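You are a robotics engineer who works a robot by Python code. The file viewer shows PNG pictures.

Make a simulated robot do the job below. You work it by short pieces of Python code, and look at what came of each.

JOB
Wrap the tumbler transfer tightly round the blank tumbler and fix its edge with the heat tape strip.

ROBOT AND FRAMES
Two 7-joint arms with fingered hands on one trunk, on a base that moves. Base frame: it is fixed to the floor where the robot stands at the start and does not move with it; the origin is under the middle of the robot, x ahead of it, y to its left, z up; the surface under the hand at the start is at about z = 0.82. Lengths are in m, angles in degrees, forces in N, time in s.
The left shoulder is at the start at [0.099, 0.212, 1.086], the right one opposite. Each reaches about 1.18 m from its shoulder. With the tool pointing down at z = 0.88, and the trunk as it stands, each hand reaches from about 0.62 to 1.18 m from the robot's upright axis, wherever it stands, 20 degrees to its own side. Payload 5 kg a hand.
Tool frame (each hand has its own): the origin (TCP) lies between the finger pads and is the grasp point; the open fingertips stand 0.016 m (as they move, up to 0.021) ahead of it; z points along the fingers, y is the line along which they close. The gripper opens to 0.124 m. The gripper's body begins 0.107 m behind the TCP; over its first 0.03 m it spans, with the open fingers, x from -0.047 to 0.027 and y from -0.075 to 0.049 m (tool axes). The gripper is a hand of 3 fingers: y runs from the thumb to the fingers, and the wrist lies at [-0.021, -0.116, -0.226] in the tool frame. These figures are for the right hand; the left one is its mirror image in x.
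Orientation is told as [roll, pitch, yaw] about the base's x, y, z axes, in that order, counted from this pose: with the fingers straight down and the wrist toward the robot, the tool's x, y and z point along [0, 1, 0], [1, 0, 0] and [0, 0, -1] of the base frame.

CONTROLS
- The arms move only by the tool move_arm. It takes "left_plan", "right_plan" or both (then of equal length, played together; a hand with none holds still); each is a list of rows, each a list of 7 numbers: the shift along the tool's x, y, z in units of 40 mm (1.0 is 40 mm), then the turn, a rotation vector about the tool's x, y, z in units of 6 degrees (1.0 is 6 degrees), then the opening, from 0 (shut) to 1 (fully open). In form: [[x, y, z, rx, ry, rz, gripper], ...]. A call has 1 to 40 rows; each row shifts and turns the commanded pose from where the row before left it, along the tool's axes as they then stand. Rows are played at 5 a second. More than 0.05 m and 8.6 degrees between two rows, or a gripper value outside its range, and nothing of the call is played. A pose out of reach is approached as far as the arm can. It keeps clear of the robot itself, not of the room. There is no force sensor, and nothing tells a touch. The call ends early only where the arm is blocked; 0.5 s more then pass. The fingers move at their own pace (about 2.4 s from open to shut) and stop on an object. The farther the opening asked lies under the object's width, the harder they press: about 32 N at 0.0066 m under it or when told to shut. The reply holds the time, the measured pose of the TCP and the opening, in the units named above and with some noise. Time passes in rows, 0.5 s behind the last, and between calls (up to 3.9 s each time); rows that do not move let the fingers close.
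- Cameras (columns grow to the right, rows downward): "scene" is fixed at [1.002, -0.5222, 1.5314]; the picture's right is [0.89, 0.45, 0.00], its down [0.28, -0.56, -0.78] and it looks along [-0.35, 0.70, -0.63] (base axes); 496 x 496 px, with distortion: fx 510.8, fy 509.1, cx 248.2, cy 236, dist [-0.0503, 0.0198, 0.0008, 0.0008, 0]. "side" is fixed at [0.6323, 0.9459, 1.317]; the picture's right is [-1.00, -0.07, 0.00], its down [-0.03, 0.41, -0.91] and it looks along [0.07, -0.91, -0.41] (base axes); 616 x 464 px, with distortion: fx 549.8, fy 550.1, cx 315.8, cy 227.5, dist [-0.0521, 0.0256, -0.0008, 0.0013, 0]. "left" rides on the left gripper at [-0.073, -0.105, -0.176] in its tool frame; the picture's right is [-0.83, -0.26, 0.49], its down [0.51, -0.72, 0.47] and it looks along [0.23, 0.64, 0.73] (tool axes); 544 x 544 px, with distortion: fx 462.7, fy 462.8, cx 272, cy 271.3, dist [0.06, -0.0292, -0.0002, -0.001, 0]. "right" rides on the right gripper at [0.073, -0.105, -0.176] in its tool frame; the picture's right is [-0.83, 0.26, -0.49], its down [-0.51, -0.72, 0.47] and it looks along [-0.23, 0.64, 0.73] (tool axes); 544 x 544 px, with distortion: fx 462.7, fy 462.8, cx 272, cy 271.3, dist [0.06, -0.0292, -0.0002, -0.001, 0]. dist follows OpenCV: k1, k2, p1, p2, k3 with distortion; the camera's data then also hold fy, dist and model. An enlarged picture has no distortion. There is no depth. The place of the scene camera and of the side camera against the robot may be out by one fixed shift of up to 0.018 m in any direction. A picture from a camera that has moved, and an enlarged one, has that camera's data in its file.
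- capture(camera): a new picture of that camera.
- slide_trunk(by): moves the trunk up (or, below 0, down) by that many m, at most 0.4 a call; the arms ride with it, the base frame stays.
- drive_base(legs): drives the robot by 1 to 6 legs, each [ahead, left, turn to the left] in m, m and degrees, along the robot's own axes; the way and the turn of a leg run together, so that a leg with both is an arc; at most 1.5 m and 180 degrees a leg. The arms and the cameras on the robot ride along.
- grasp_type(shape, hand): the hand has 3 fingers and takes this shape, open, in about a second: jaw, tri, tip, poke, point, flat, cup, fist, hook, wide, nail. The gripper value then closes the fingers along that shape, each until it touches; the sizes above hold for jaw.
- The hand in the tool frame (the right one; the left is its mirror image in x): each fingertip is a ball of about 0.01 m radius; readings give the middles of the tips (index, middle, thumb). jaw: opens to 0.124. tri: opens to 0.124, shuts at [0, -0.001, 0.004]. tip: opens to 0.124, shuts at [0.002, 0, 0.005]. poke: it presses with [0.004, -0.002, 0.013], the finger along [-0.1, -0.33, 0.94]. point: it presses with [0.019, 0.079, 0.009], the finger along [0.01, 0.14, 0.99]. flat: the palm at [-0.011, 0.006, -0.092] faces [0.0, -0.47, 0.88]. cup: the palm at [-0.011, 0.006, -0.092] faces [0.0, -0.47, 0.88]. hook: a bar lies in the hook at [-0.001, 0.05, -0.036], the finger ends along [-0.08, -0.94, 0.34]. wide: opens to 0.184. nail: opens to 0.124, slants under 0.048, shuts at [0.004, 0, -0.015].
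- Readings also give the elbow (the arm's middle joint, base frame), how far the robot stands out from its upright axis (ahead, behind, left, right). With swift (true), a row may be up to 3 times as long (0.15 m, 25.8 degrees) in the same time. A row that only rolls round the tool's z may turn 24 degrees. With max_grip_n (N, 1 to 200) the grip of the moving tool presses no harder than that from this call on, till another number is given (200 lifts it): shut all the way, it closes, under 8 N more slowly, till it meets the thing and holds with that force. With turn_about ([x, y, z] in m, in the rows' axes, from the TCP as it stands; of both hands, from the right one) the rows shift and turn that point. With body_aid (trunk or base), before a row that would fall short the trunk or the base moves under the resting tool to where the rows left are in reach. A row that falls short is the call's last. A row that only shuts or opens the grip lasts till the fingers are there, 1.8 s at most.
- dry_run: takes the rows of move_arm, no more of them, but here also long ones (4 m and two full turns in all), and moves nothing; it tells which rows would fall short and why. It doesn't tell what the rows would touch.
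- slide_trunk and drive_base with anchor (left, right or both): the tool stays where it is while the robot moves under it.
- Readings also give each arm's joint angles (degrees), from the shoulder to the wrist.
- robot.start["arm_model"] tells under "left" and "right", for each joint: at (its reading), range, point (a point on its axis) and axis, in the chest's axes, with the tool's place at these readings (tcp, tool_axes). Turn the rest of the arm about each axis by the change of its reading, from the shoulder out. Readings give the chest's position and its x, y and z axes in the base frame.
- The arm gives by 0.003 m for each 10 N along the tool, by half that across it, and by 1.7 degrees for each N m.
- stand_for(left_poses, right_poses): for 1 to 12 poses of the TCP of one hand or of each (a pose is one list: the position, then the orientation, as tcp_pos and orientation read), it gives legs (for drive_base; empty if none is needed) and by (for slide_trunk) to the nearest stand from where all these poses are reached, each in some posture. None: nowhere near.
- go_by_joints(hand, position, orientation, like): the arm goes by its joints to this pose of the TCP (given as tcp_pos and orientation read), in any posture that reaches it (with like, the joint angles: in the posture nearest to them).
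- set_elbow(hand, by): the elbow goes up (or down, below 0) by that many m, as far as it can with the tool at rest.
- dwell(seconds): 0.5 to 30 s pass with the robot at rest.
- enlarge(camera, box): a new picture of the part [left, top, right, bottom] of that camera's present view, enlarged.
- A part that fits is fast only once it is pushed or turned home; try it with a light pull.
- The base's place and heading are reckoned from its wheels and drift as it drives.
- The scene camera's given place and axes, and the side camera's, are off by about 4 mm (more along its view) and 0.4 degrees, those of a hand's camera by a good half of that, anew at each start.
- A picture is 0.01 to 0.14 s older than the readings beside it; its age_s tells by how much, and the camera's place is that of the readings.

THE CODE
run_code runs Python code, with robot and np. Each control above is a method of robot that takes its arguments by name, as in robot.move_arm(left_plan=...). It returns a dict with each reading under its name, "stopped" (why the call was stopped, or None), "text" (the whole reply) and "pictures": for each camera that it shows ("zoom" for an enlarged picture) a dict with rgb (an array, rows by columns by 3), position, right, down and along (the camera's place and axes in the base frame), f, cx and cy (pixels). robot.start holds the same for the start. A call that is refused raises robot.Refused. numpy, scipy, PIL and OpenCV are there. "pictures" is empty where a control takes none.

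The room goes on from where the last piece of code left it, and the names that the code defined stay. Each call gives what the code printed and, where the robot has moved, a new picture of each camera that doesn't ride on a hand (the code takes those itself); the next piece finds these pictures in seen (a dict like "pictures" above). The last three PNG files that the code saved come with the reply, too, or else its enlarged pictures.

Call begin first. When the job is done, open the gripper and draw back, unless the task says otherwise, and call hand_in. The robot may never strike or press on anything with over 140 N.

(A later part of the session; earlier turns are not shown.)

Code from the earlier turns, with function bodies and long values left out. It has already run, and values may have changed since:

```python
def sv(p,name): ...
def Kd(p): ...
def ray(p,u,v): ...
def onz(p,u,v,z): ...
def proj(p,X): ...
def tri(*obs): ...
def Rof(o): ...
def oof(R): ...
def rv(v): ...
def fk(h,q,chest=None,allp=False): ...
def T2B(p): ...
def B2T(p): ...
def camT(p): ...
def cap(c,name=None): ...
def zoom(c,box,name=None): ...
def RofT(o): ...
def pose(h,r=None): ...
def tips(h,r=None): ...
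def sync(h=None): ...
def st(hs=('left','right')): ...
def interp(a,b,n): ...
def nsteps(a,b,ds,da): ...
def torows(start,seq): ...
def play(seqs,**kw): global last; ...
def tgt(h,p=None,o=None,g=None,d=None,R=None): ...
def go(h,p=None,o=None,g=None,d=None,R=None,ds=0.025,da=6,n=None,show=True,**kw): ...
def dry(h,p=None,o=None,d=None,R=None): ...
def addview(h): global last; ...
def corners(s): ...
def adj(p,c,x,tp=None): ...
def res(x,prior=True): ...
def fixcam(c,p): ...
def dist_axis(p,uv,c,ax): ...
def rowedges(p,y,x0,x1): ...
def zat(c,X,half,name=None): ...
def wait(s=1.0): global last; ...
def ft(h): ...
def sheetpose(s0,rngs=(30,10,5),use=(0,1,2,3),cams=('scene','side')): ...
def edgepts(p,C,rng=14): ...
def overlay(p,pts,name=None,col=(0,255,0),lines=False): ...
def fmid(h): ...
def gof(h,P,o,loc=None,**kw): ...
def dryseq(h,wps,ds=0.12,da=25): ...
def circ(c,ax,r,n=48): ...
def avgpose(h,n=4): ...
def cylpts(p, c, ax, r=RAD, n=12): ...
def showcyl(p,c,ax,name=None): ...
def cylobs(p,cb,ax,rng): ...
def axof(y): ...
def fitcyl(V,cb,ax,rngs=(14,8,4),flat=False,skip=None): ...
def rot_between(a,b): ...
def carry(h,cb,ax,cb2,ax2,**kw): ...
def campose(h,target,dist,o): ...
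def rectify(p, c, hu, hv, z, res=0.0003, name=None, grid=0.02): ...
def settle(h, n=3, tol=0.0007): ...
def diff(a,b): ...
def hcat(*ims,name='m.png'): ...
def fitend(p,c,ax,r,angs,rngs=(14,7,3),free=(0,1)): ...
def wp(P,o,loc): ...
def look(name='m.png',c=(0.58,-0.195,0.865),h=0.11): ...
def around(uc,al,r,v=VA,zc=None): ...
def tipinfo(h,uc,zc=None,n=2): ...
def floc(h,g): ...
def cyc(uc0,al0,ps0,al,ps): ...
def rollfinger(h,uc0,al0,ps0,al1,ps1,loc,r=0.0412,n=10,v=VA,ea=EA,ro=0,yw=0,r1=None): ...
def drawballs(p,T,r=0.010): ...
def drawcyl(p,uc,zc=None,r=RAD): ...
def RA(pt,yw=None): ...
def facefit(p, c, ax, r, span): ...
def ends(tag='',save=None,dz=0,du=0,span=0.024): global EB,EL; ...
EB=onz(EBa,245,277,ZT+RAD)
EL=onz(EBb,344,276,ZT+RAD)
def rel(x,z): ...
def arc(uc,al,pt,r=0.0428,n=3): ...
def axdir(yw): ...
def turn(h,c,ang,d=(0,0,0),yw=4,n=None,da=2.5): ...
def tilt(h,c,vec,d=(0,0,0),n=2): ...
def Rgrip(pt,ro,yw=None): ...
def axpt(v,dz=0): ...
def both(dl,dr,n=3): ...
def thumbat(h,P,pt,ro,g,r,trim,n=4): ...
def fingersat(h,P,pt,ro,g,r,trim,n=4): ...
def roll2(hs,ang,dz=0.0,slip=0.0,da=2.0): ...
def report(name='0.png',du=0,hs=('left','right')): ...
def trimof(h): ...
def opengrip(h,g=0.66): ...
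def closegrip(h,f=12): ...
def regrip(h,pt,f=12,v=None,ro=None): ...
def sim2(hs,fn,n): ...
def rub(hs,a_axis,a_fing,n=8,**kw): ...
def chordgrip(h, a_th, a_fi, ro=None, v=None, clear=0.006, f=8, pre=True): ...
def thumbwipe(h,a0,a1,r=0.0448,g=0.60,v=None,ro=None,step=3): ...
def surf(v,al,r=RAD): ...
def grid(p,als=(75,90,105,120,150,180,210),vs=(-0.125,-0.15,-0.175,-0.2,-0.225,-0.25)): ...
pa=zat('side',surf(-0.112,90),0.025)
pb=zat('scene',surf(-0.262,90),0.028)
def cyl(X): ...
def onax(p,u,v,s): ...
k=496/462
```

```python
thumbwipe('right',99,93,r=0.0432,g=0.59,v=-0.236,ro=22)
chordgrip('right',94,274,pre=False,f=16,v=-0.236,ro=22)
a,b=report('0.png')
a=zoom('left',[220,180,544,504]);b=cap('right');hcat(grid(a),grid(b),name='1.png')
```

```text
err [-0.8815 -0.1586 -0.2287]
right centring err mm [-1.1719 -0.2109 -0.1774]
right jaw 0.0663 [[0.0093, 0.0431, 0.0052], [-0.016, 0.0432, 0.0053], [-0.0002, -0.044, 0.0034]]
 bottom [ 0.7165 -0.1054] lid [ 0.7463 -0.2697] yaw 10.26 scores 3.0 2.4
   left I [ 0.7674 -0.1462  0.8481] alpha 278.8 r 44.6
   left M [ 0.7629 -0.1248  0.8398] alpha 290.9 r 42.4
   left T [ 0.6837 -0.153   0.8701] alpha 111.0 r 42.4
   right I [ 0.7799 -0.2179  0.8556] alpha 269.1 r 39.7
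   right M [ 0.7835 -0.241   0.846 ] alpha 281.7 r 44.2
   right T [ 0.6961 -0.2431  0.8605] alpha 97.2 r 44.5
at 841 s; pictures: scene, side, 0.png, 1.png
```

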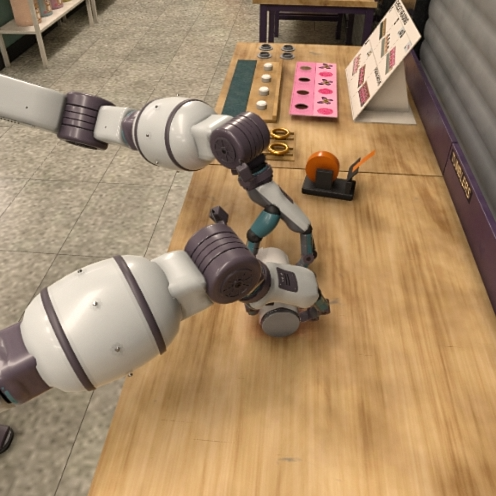

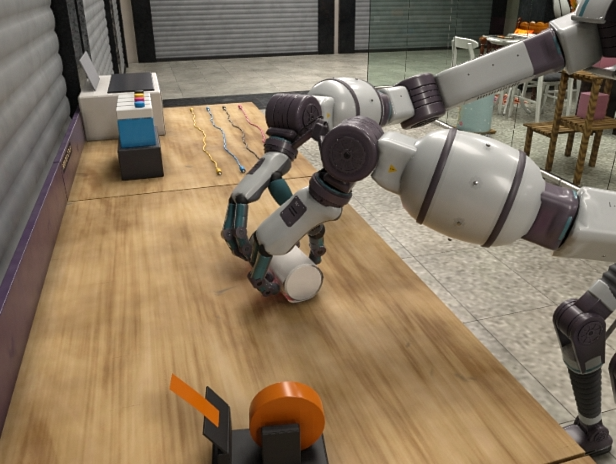

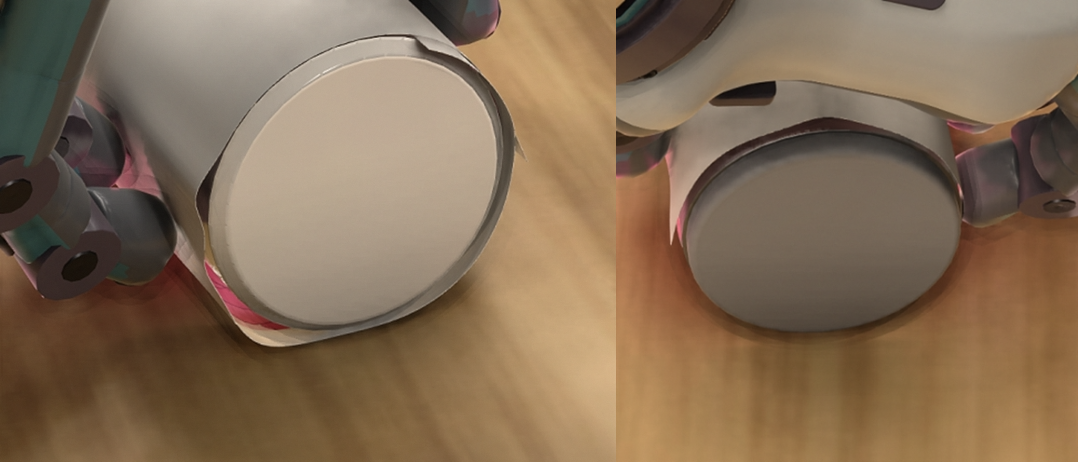

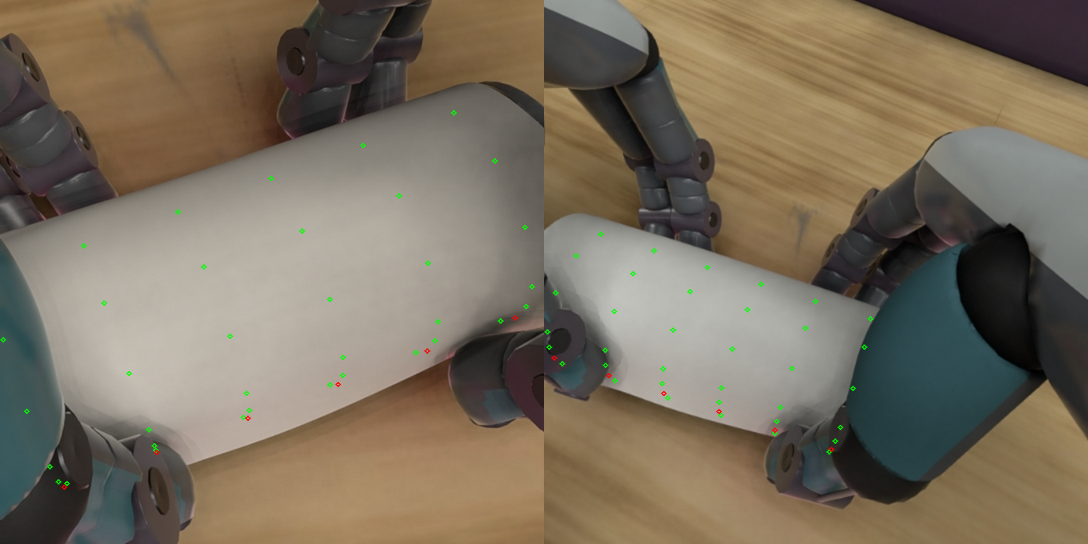

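```python
go('right',g=0.47,max_grip_n=24,show=False)
a,b=report('0.png')
opengrip('left',0.66)
a,b=report('1.png')
a=zoom('left',[220,180,544,504]);b=cap('right');hcat(grid(a),grid(b),name='2.png')
```

```text
bottom [ 0.7169 -0.1046] lid [ 0.7463 -0.2701] yaw 10.05 scores 3.2 2.5
   left I [ 0.7674 -0.1462  0.848 ] alpha 279.1 r 44.2
   left M [ 0.7628 -0.1248  0.8397] alpha 291.4 r 42.0
   left T [ 0.6838 -0.153   0.8701] alpha 110.7 r 42.7
   right I [ 0.7798 -0.218   0.8564] alpha 268.0 r 39.6
   right M [ 0.7835 -0.2409  0.8463] alpha 281.4 r 44.2
   right T [ 0.6961 -0.2431  0.8607] alpha 97.3 r 44.5
 bottom [ 0.7165 -0.105 ] lid [ 0.7459 -0.2701] yaw 10.08 scores 3.1 2.4
   left I [ 0.7742 -0.1441  0.8453] alpha 280.8 r 52.0
   left M [ 0.7683 -0.1221  0.8371] alpha 291.6 r 48.6
   left T [ 0.6756 -0.1516  0.8719] alpha 109.6 r 50.5
   right I [ 0.7798 -0.218   0.8563] alpha 268.1 r 40.0
   right M [ 0.7835 -0.2409  0.8462] alpha 281.4 r 44.6
   right T [ 0.6961 -0.2431  0.8606] alpha 97.3 r 44.1
at 850 s; pictures: scene, side, 0.png, 1.png, 2.png
```

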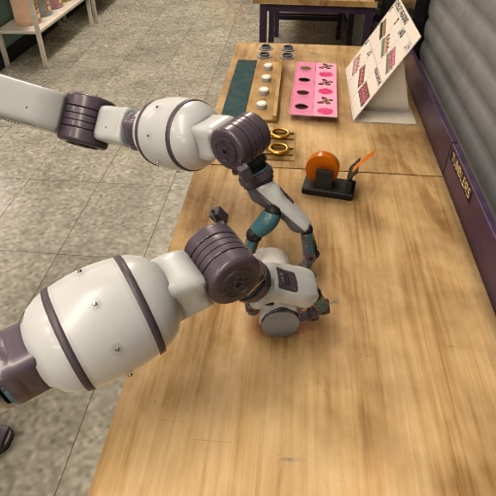

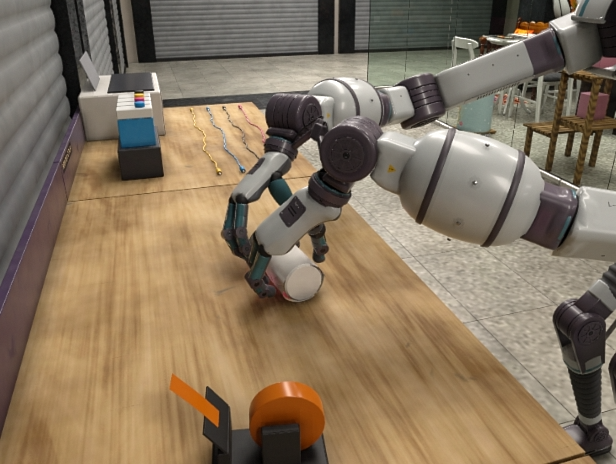

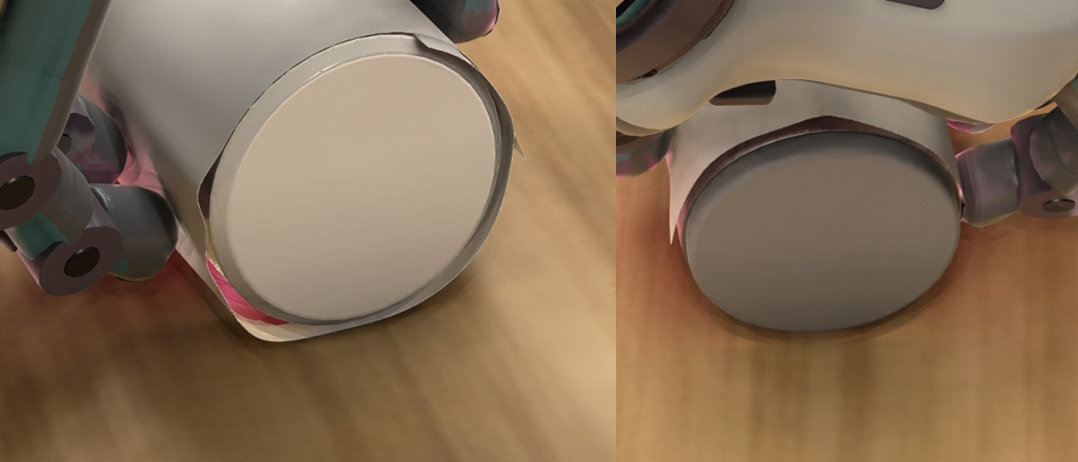

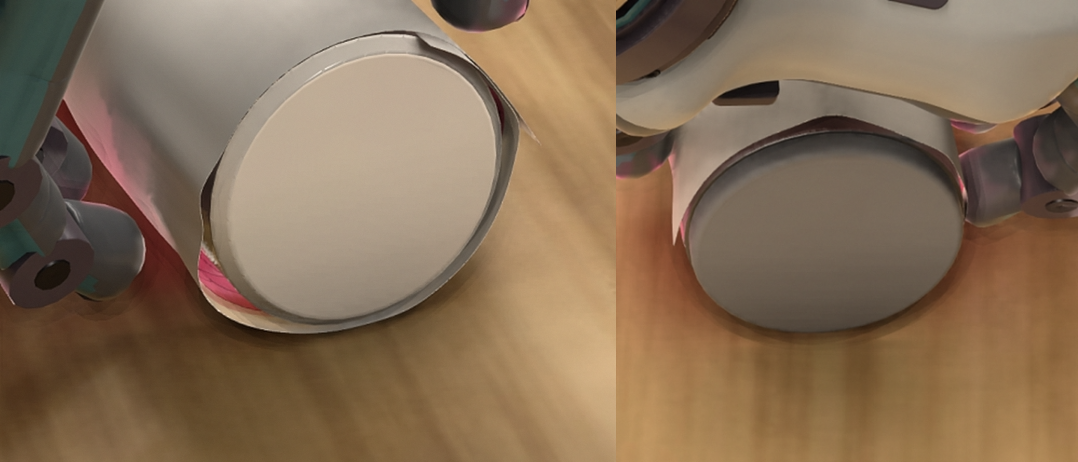

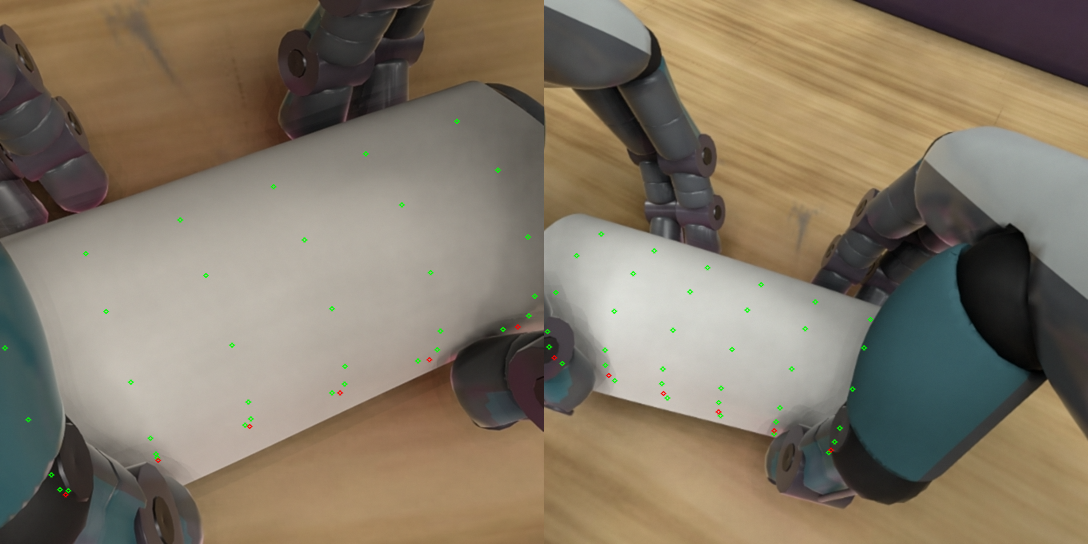

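```python
def thloc(g): return np.array([0,-(0.0105+0.0615*g),0.0035])
def thpath(h,pts,pt,ro,g,off=np.zeros(3)):
    seq=[]
    for (v,al,r) in pts:
        R=Rgrip(pt,ro);seq.append((surf(v,al,r)+trimof(h)+off-R@thloc(g),R,g))
    return seq
def thinfo(h,n=2):
    T=[]
    for i in range(n): wait(0.5);T.append(tips(h))
    T=np.mean(T,0);print(h,[ (nm,{k:float(x) for k,x in cyl(t).items()}) for nm,t in zip('IMT',T)]);return T
gof('left',surf(-0.148,115,0.053)+trimof('left'),Rgrip(12,-20),thloc(0.75),g=0.75,n=5,show=False)
seq=thpath('left',[(-0.148+0.010*t,115+95*t,0.053-0.004*t) for t in np.linspace(0,1,12)[1:]],8,-20,0.75)
play({'left':seq})
T=thinfo('left');a,b=report('0.png',hs=())
```

```text
left [('I', {'s': 42.3, 'al': 258.7, 'r': 140.1}), ('M', {'s': 20.8, 'al': 262.2, 'r': 136.7}), ('T', {'s': 33.0, 'al': 210.2, 'r': 48.7})]
 bottom [ 0.7161 -0.1058] lid [ 0.7459 -0.2701] yaw 10.26 scores 3.0 2.4
at 860 s; pictures: scene, side, 0.png
```

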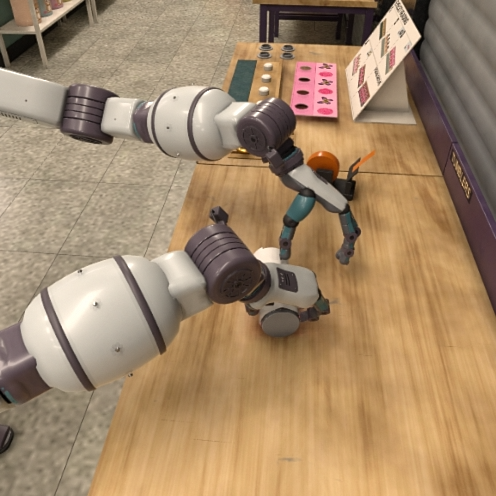

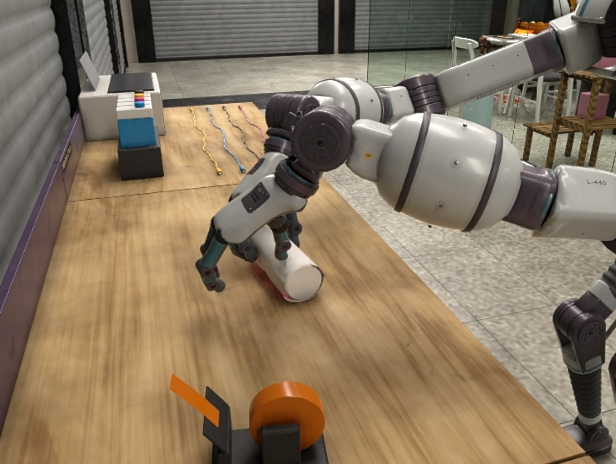

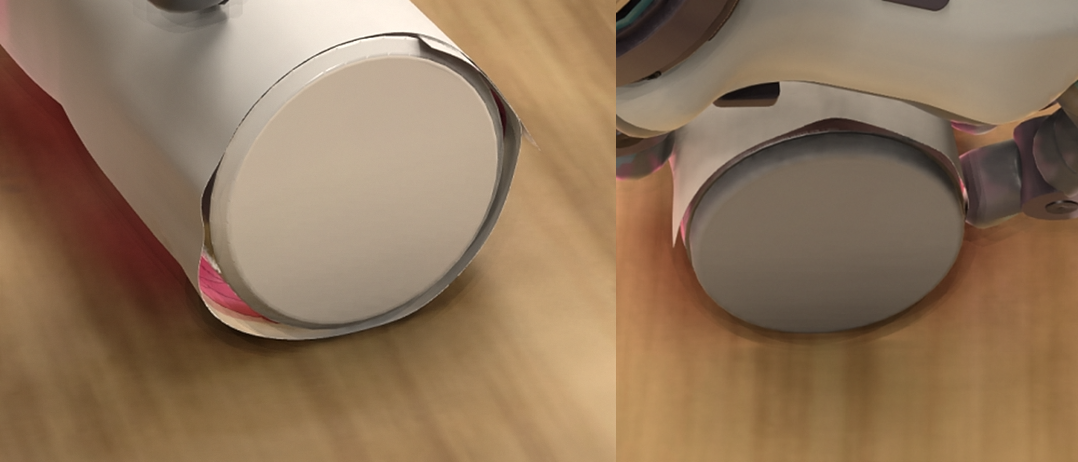

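```python
go('right',g=0.47,max_grip_n=16,show=False)
play({'left':thpath('left',[(-0.138,210,r) for r in (0.047,0.045,0.0435,0.0425)],8,-20,0.75)})
T=thinfo('left');a0=zat('side',EB+[0.012,-0.01,-0.004],0.055)
play({'left':thpath('left',[(-0.138,al,0.0422) for al in np.linspace(210,175,13)[1:]],8,-20,0.75)})
T=thinfo('left');a1=zat('side',EB+[0.012,-0.01,-0.004],0.055)
hcat(a0,a1,name='0.png');ends()
```

```text
left [('I', {'s': 41.5, 'al': 259.2, 'r': 135.6}), ('M', {'s': 19.9, 'al': 262.7, 'r': 132.2}), ('T', {'s': 34.3, 'al': 206.5, 'r': 45.4})]
left [('I', {'s': 41.8, 'al': 255.2, 'r': 113.0}), ('M', {'s': 20.2, 'al': 259.4, 'r': 109.0}), ('T', {'s': 33.5, 'al': 176.4, 'r': 44.3})]
 bottom [ 0.7061 -0.1082] lid [ 0.7475 -0.2713] yaw 14.22 scores 2.7 2.2
at 870 s; pictures: scene, side, 0.png
```

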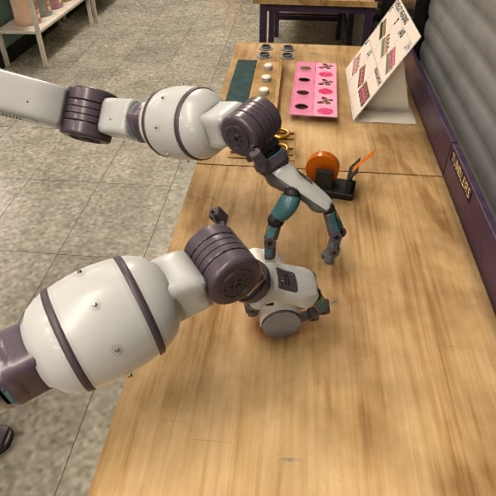

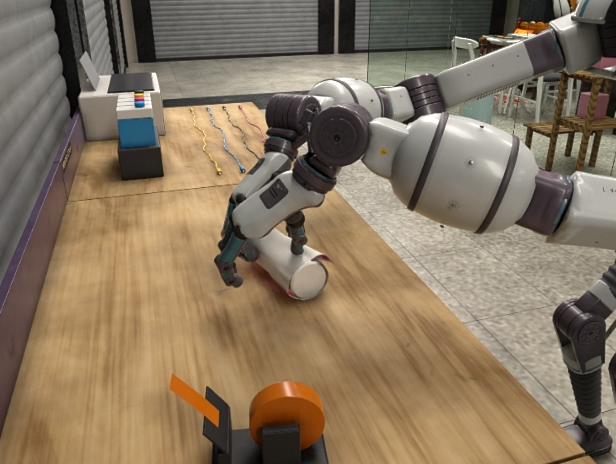

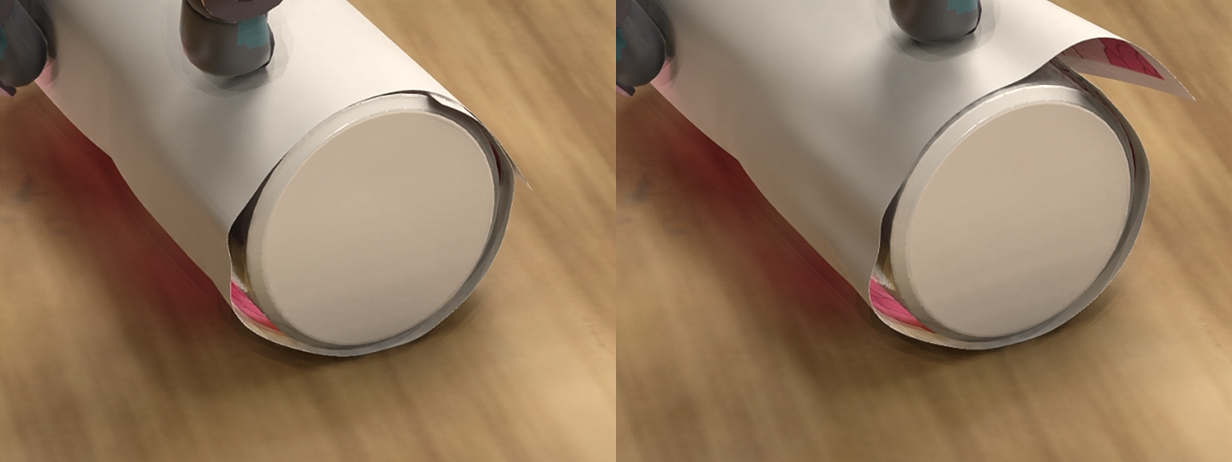

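```python
go('right',g=0.47,max_grip_n=24,show=False)
go('left',d=[0.002,0,0.004],n=3,show=False)
go('left',d=[0,0,0.010],n=3,show=False)
a,b=report('0.png',hs=('right',))
a1=zat('side',EB+[0.012,-0.01,-0.004],0.055);b=cap('right');hcat(a1,b,name='1.png')
```

```text
bottom [ 0.7065 -0.1078] lid [ 0.7483 -0.2705] yaw 14.39 scores 2.7 2.5
   right I [ 0.7792 -0.2183  0.8558] alpha 268.9 r 39.7
   right M [ 0.7837 -0.2397  0.8463] alpha 281.1 r 45.0
   right T [ 0.6965 -0.2445  0.8583] alpha 94.4 r 43.1
at 874 s; pictures: scene, side, 0.png, 1.png
```

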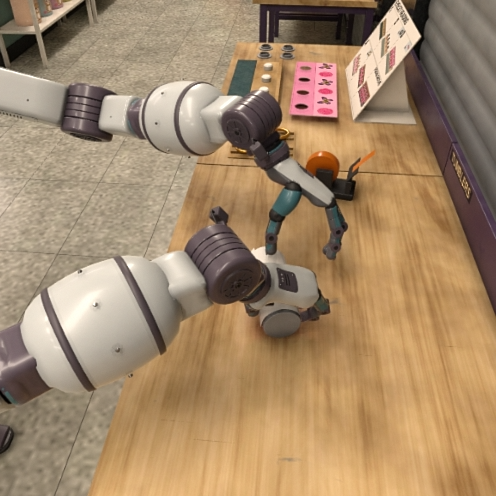

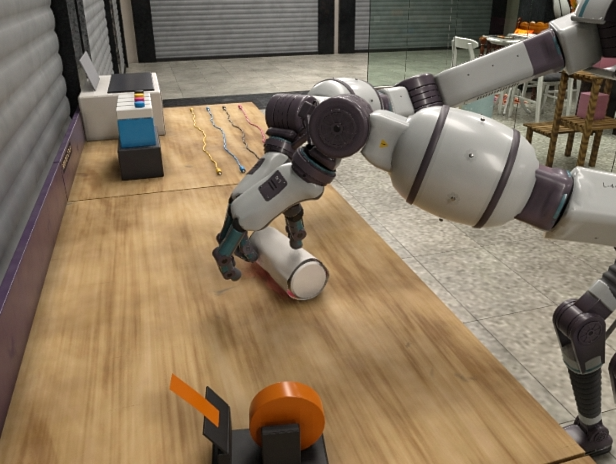

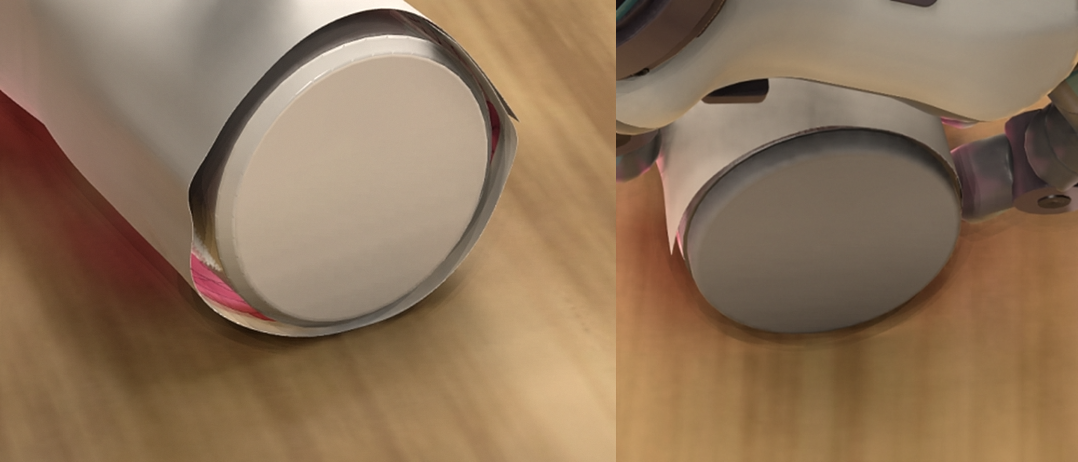

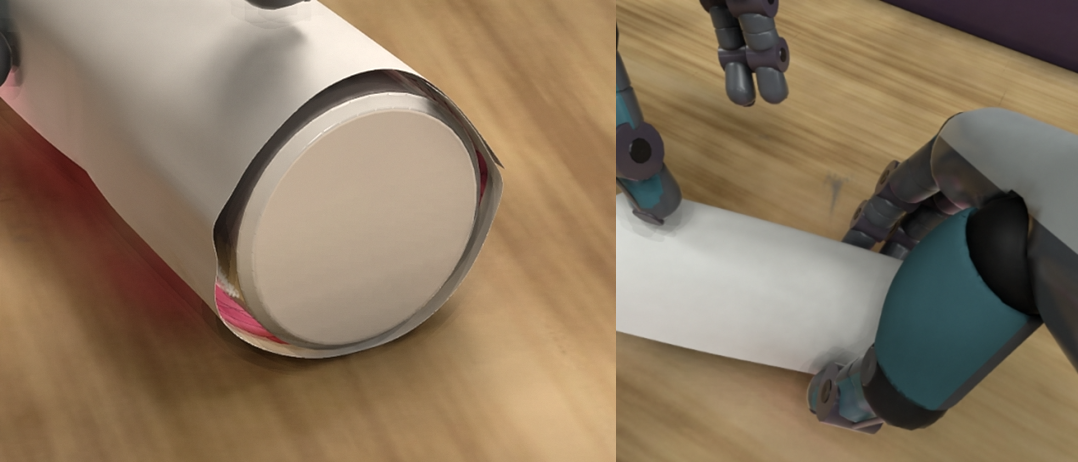

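```python
play({'left':thpath('left',[(-0.140,al,0.056) for al in np.linspace(172,122,7)],8,-20,0.75)})
play({'left':thpath('left',[(-0.140,al,r) for al,r in ((120,0.052),(118,0.048),(116,0.0455),(114,0.044))],8,-20,0.75)})
T=thinfo('left');ends();ims=[zat('side',EB+[0.012,0,-0.008],0.048)]
fwd=np.array([np.cos(np.radians(12)),np.sin(np.radians(12)),0])
for k in range(2):
    go('left',d=fwd*0.003+[0,0,-0.002],n=4,show=False);wait(0.5);ends();T=thinfo('left',1);ims.append(zat('side',EB+[0.012,0,-0.008],0.048))
hcat(*ims,name='0.png')
```

```text
left [('I', {'s': 48.3, 'al': 267.5, 'r': 72.2}), ('M', {'s': 26.6, 'al': 274.5, 'r': 71.8}), ('T', {'s': 32.1, 'al': 113.6, 'r': 43.5})]
 bottom [ 0.7069 -0.1074] lid [ 0.7483 -0.2705] yaw 14.22 scores 2.8 2.4
 bottom [ 0.7097 -0.107 ] lid [ 0.7483 -0.2705] yaw 13.26 scores 2.4 2.5
left [('I', {'s': 47.4, 'al': 268.4, 'r': 71.8}), ('M', {'s': 25.7, 'al': 275.4, 'r': 71.2}), ('T', {'s': 33.9, 'al': 112.5, 'r': 43.5})]
 bottom [ 0.7133 -0.1058] lid [ 0.7479 -0.2705] yaw 11.84 scores 2.2 2.5
left [('I', {'s': 45.6, 'al': 270.0, 'r': 71.7}), ('M', {'s': 24.0, 'al': 277.1, 'r': 70.7}), ('T', {'s': 34.1, 'al': 109.6, 'r': 44.5})]
at 883 s; pictures: scene, side, 0.png
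```

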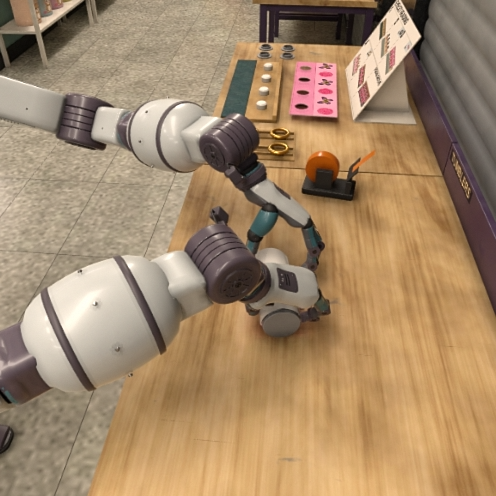

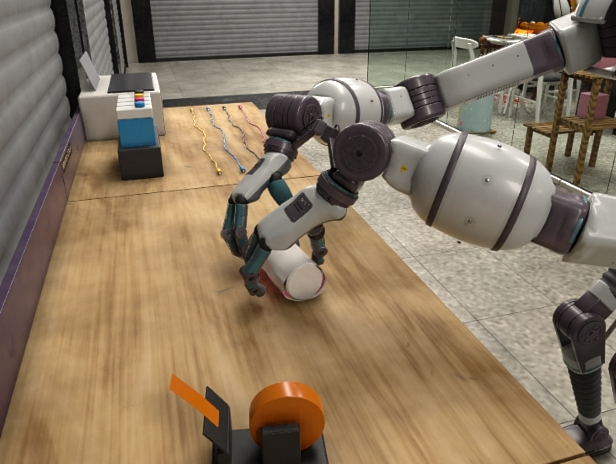

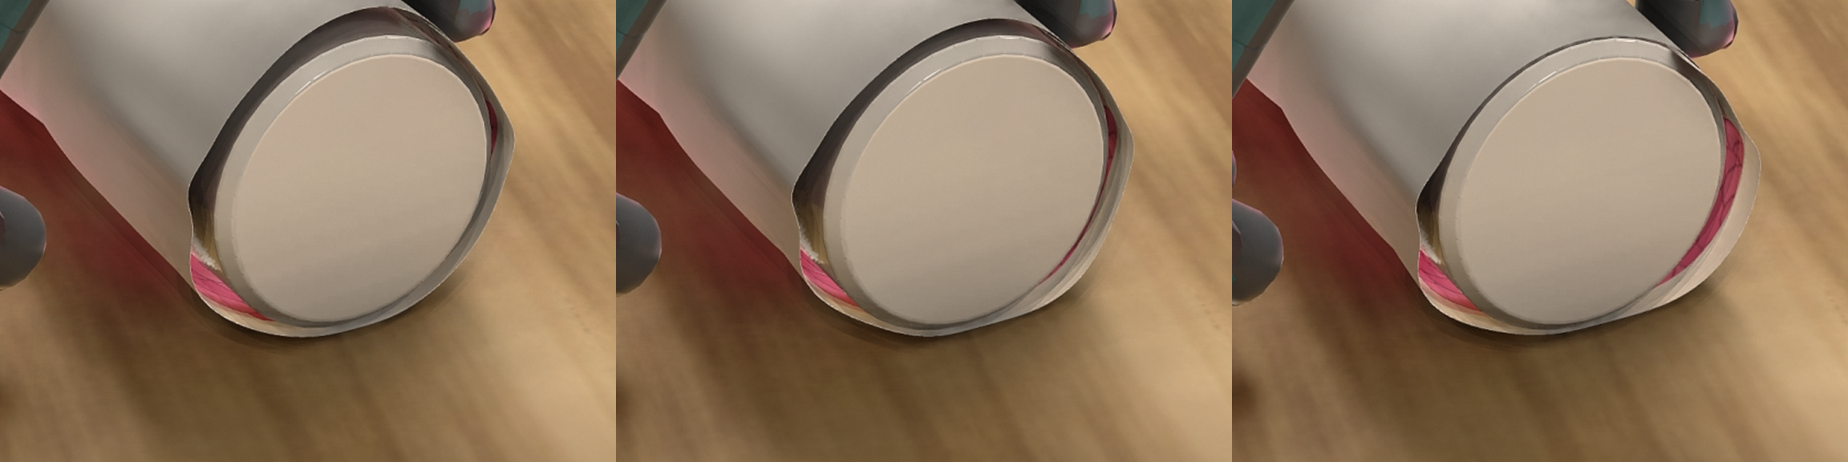

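```python
go('left',d=-fwd*0.009+[0,0,0.003],n=4,show=False);wait(1.0)
a,b=report('0.png',hs=('right',))
```

```text
bottom [ 0.7121 -0.1066] lid [ 0.7475 -0.2701] yaw 12.2 scores 3.0 2.5
   right I [ 0.7806 -0.2186  0.855 ] alpha 269.9 r 40.4
   right M [ 0.7839 -0.2417  0.8457] alpha 282.0 r 44.7
   right T [ 0.6975 -0.2437  0.8589] alpha 95.3 r 42.9
at 886 s; pictures: scene, side, 0.png
```

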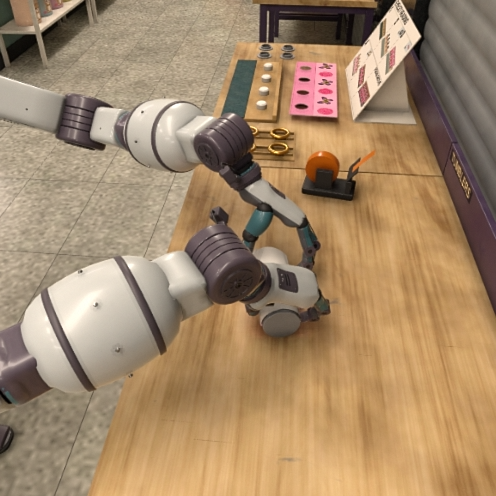

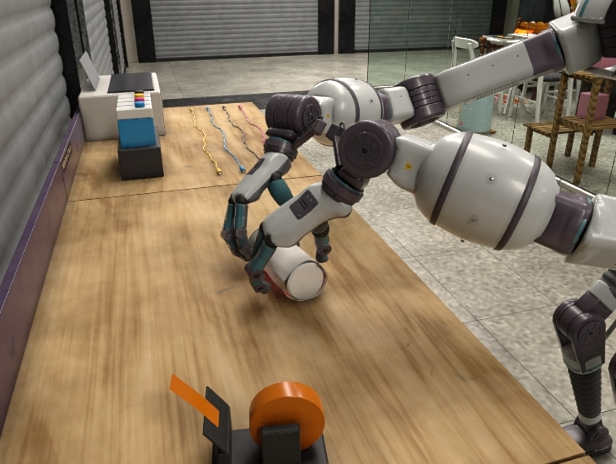

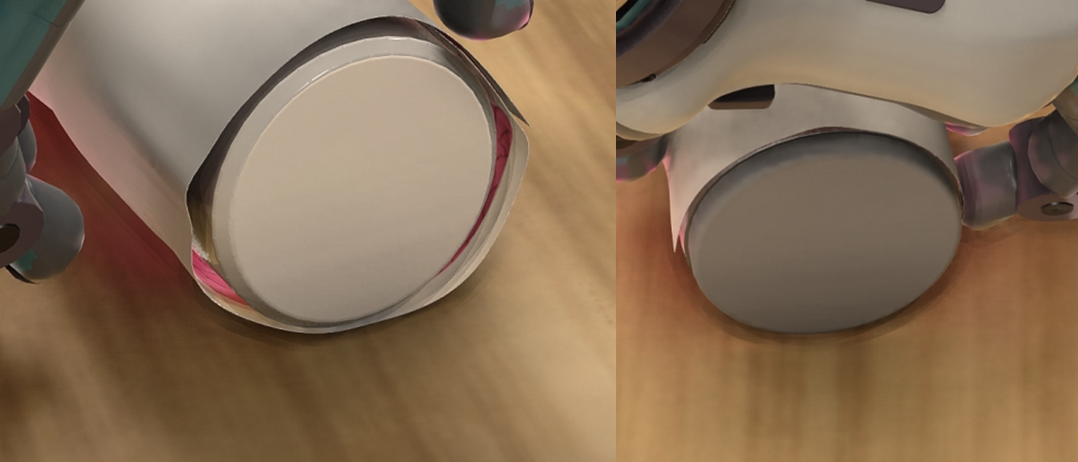

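```python
gof('left',surf(-0.140,100,0.058)+trimof('left'),Rgrip(-4,-20),thloc(0.75),ds=0.004,da=3,show=False)
gof('left',surf(-0.140,73,0.056)+trimof('left'),Rgrip(-15,-20),thloc(0.75),ds=0.004,da=3,show=False)
gof('left',surf(-0.140,68,0.0445)+trimof('left'),Rgrip(-15,-20),thloc(0.75),ds=0.002,da=3,show=False)
T=thinfo('left');ends();ims=[zat('side',EB+[0.012,0,-0.008],0.048)]
for k in range(2):
    go('left',d=fwd*0.003,n=4,show=False);wait(0.5);ends();T=thinfo('left',1);ims.append(zat('side',EB+[0.012,0,-0.008],0.048))
hcat(*ims,name='0.png')
```

```text
left [('I', {'s': 46.7, 'al': 257.8, 'r': 68.7}), ('M', {'s': 25.2, 'al': 265.4, 'r': 69.7}), ('T', {'s': 34.8, 'al': 68.7, 'r': 45.3})]
 bottom [ 0.7117 -0.1066] lid [ 0.7483 -0.2709] yaw 12.54 scores 2.9 2.3
 bottom [ 0.7137 -0.1058] lid [ 0.7479 -0.2705] yaw 11.71 scores 2.5 2.3
left [('I', {'s': 44.8, 'al': 259.0, 'r': 70.9}), ('M', {'s': 23.4, 'al': 266.3, 'r': 71.8}), ('T', {'s': 34.1, 'al': 67.6, 'r': 43.4})]
 bottom [ 0.7173 -0.105 ] lid [ 0.7479 -0.2705] yaw 10.45 scores 2.3 2.3
left [('I', {'s': 43.6, 'al': 260.0, 'r': 70.1}), ('M', {'s': 22.1, 'al': 267.3, 'r': 70.7}), ('T', {'s': 34.9, 'al': 65.4, 'r': 43.7})]
at 895 s; pictures: scene, side, 0.png
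```

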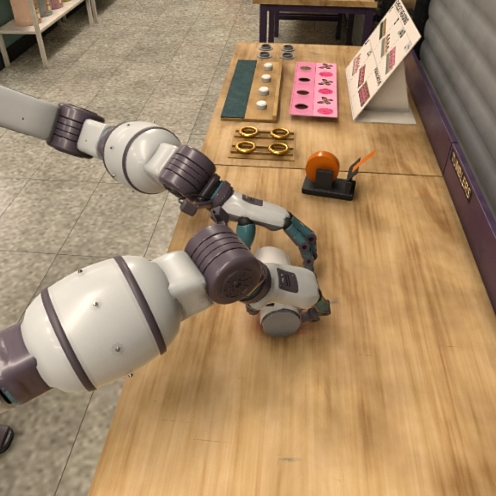

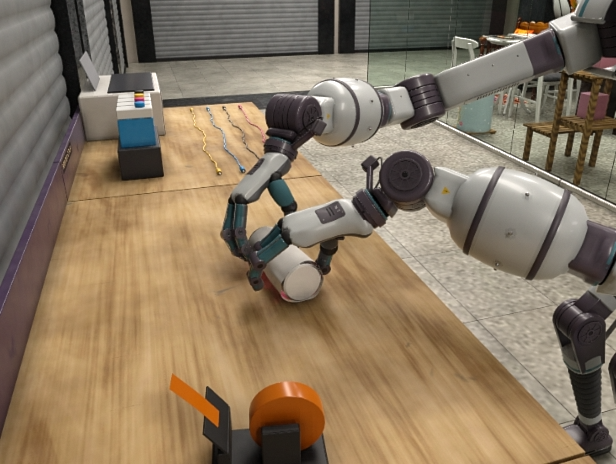

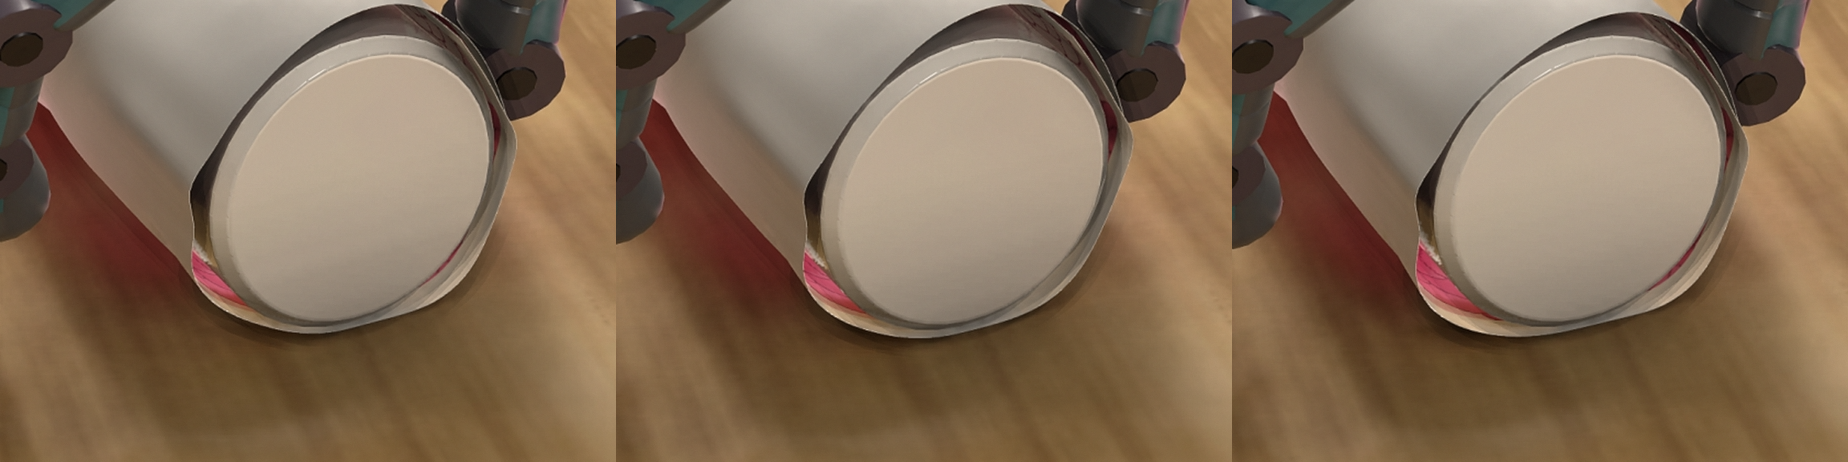

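```python
a=cap('left');b=cap('right');hcat(a,b,name='0.png')
a=zat('side',surf(-0.135,85),0.035);b=zat('scene',EL+[0.005,0.008,-0.004],0.055);hcat(a,b,name='1.png')
```

```text
at 895 s; pictures: 0.png, 1.png
```

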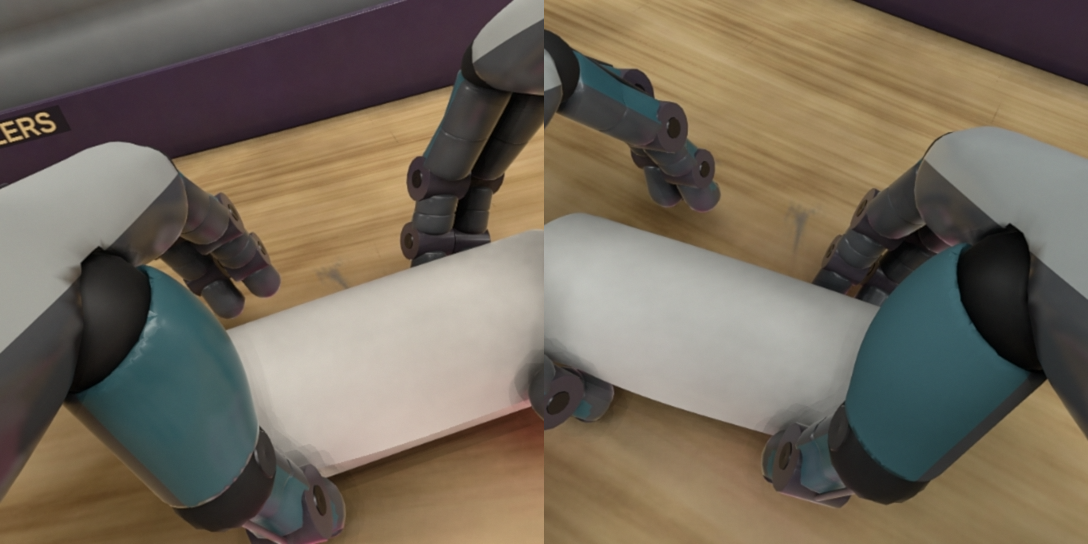

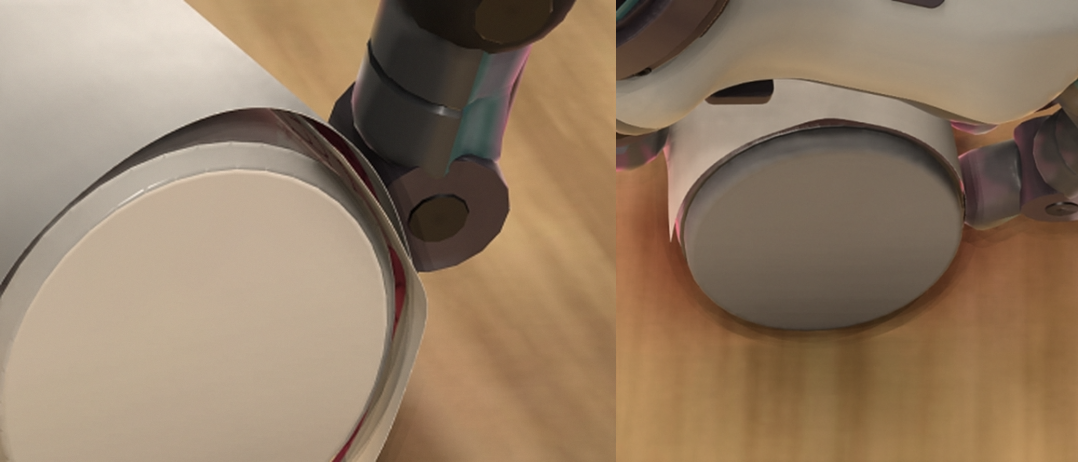

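```python
go('left',d=-fwd*0.012+[0,0,0.001],n=5,show=False);wait(1.0)
a,b=report('0.png',hs=('right',))
a=cap('left');b=cap('right');hcat(a,b,name='1.png')
```

```text
bottom [ 0.7137 -0.1054] lid [ 0.7471 -0.2701] yaw 11.44 scores 3.1 2.3
   right I [ 0.7811 -0.2165  0.8542] alpha 271.1 r 41.3
   right M [ 0.7839 -0.2396  0.8455] alpha 282.1 r 45.1
   right T [ 0.6973 -0.2412  0.8588] alpha 95.1 r 42.7
at 899 s; pictures: scene, side, 0.png, 1.png
```

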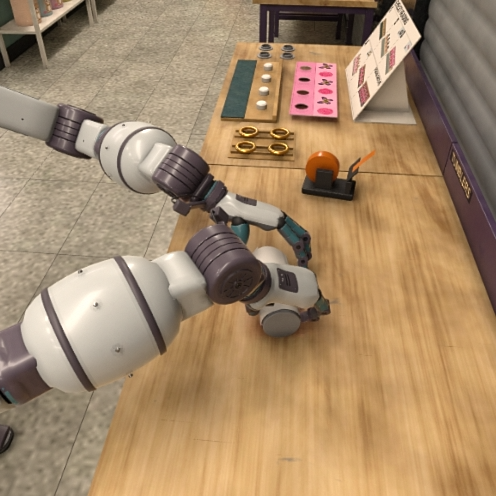

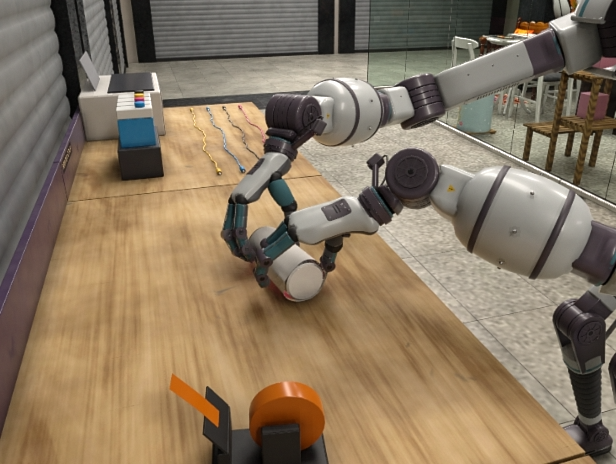

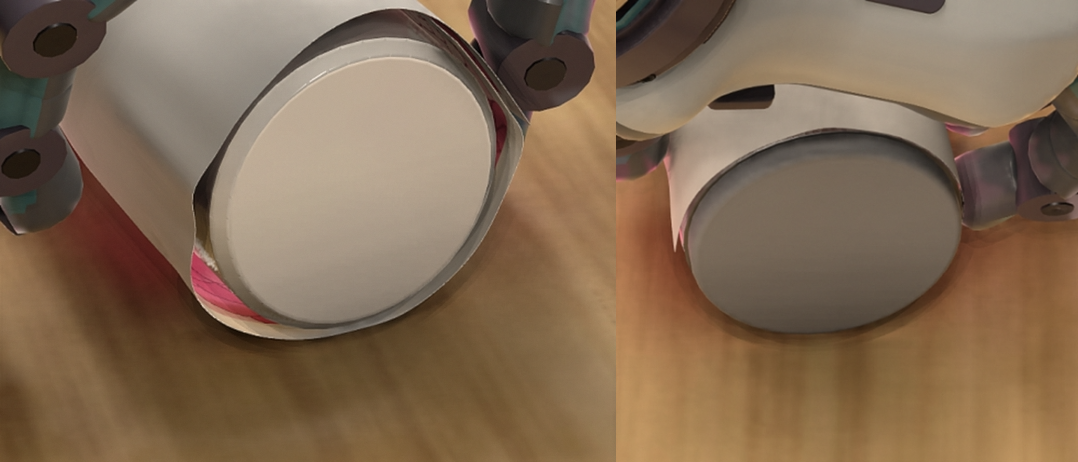

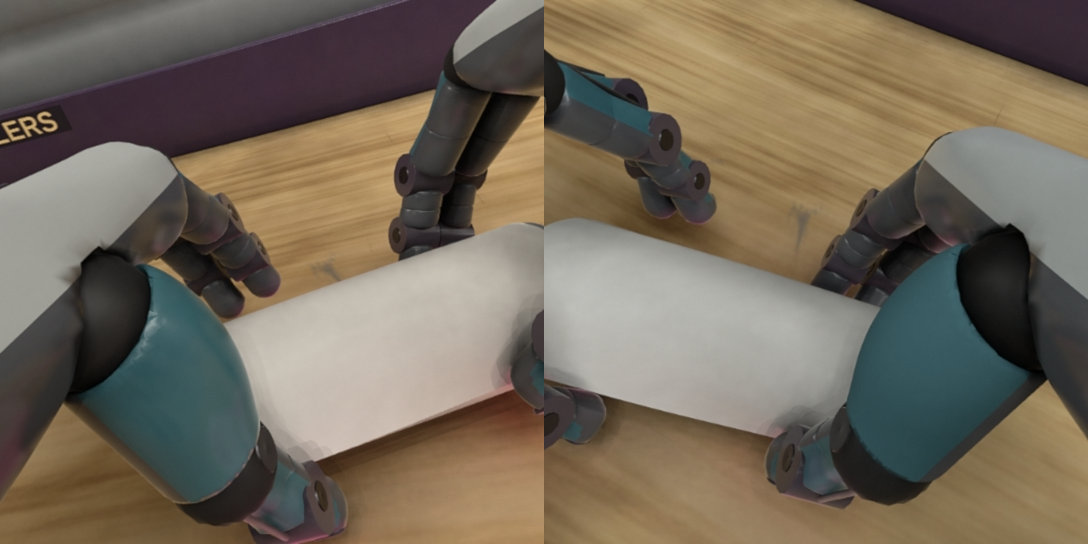

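```python
gof('left',surf(-0.140,72,0.058)+trimof('left'),Rgrip(-38,-20),thloc(0.85),g=0.85,ds=0.004,da=3,show=False)
gof('left',surf(-0.140,64,0.0450)+trimof('left'),Rgrip(-38,-20),thloc(0.85),ds=0.002,da=3,show=False)
T=thinfo('left');ends();ims=[zat('side',EB+[0.012,0,-0.008],0.048)]
for k in range(2):
    go('left',d=fwd*0.003+[0,0,0.0005],n=4,show=False);wait(0.5);ends();T=thinfo('left',1);ims.append(zat('side',EB+[0.012,0,-0.008],0.048))
hcat(*ims,name='0.png')
a=cap('left');b=zat('scene',EL+[0.005,0.008,-0.004],0.055);hcat(a,b,name='1.png')
```

```text
left [('I', {'s': 47.7, 'al': 223.8, 'r': 80.0}), ('M', {'s': 24.0, 'al': 230.6, 'r': 79.9}), ('T', {'s': 35.5, 'al': 61.7, 'r': 47.0})]
 bottom [ 0.7129 -0.1066] lid [ 0.7475 -0.2701] yaw 11.93 scores 2.9 2.3
 bottom [ 0.7141 -0.1054] lid [ 0.7483 -0.2709] yaw 11.66 scores 2.8 2.2
left [('I', {'s': 47.0, 'al': 225.4, 'r': 82.8}), ('M', {'s': 23.3, 'al': 232.0, 'r': 83.0}), ('T', {'s': 34.4, 'al': 61.7, 'r': 43.7})]
 bottom [ 0.7169 -0.1046] lid [ 0.7479 -0.2701] yaw 10.59 scores 2.3 2.3
left [('I', {'s': 45.4, 'al': 225.4, 'r': 82.5}), ('M', {'s': 21.6, 'al': 231.8, 'r': 82.4}), ('T', {'s': 34.6, 'al': 61.8, 'r': 44.3})]
at 909 s; pictures: scene, side, 0.png, 1.png
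```

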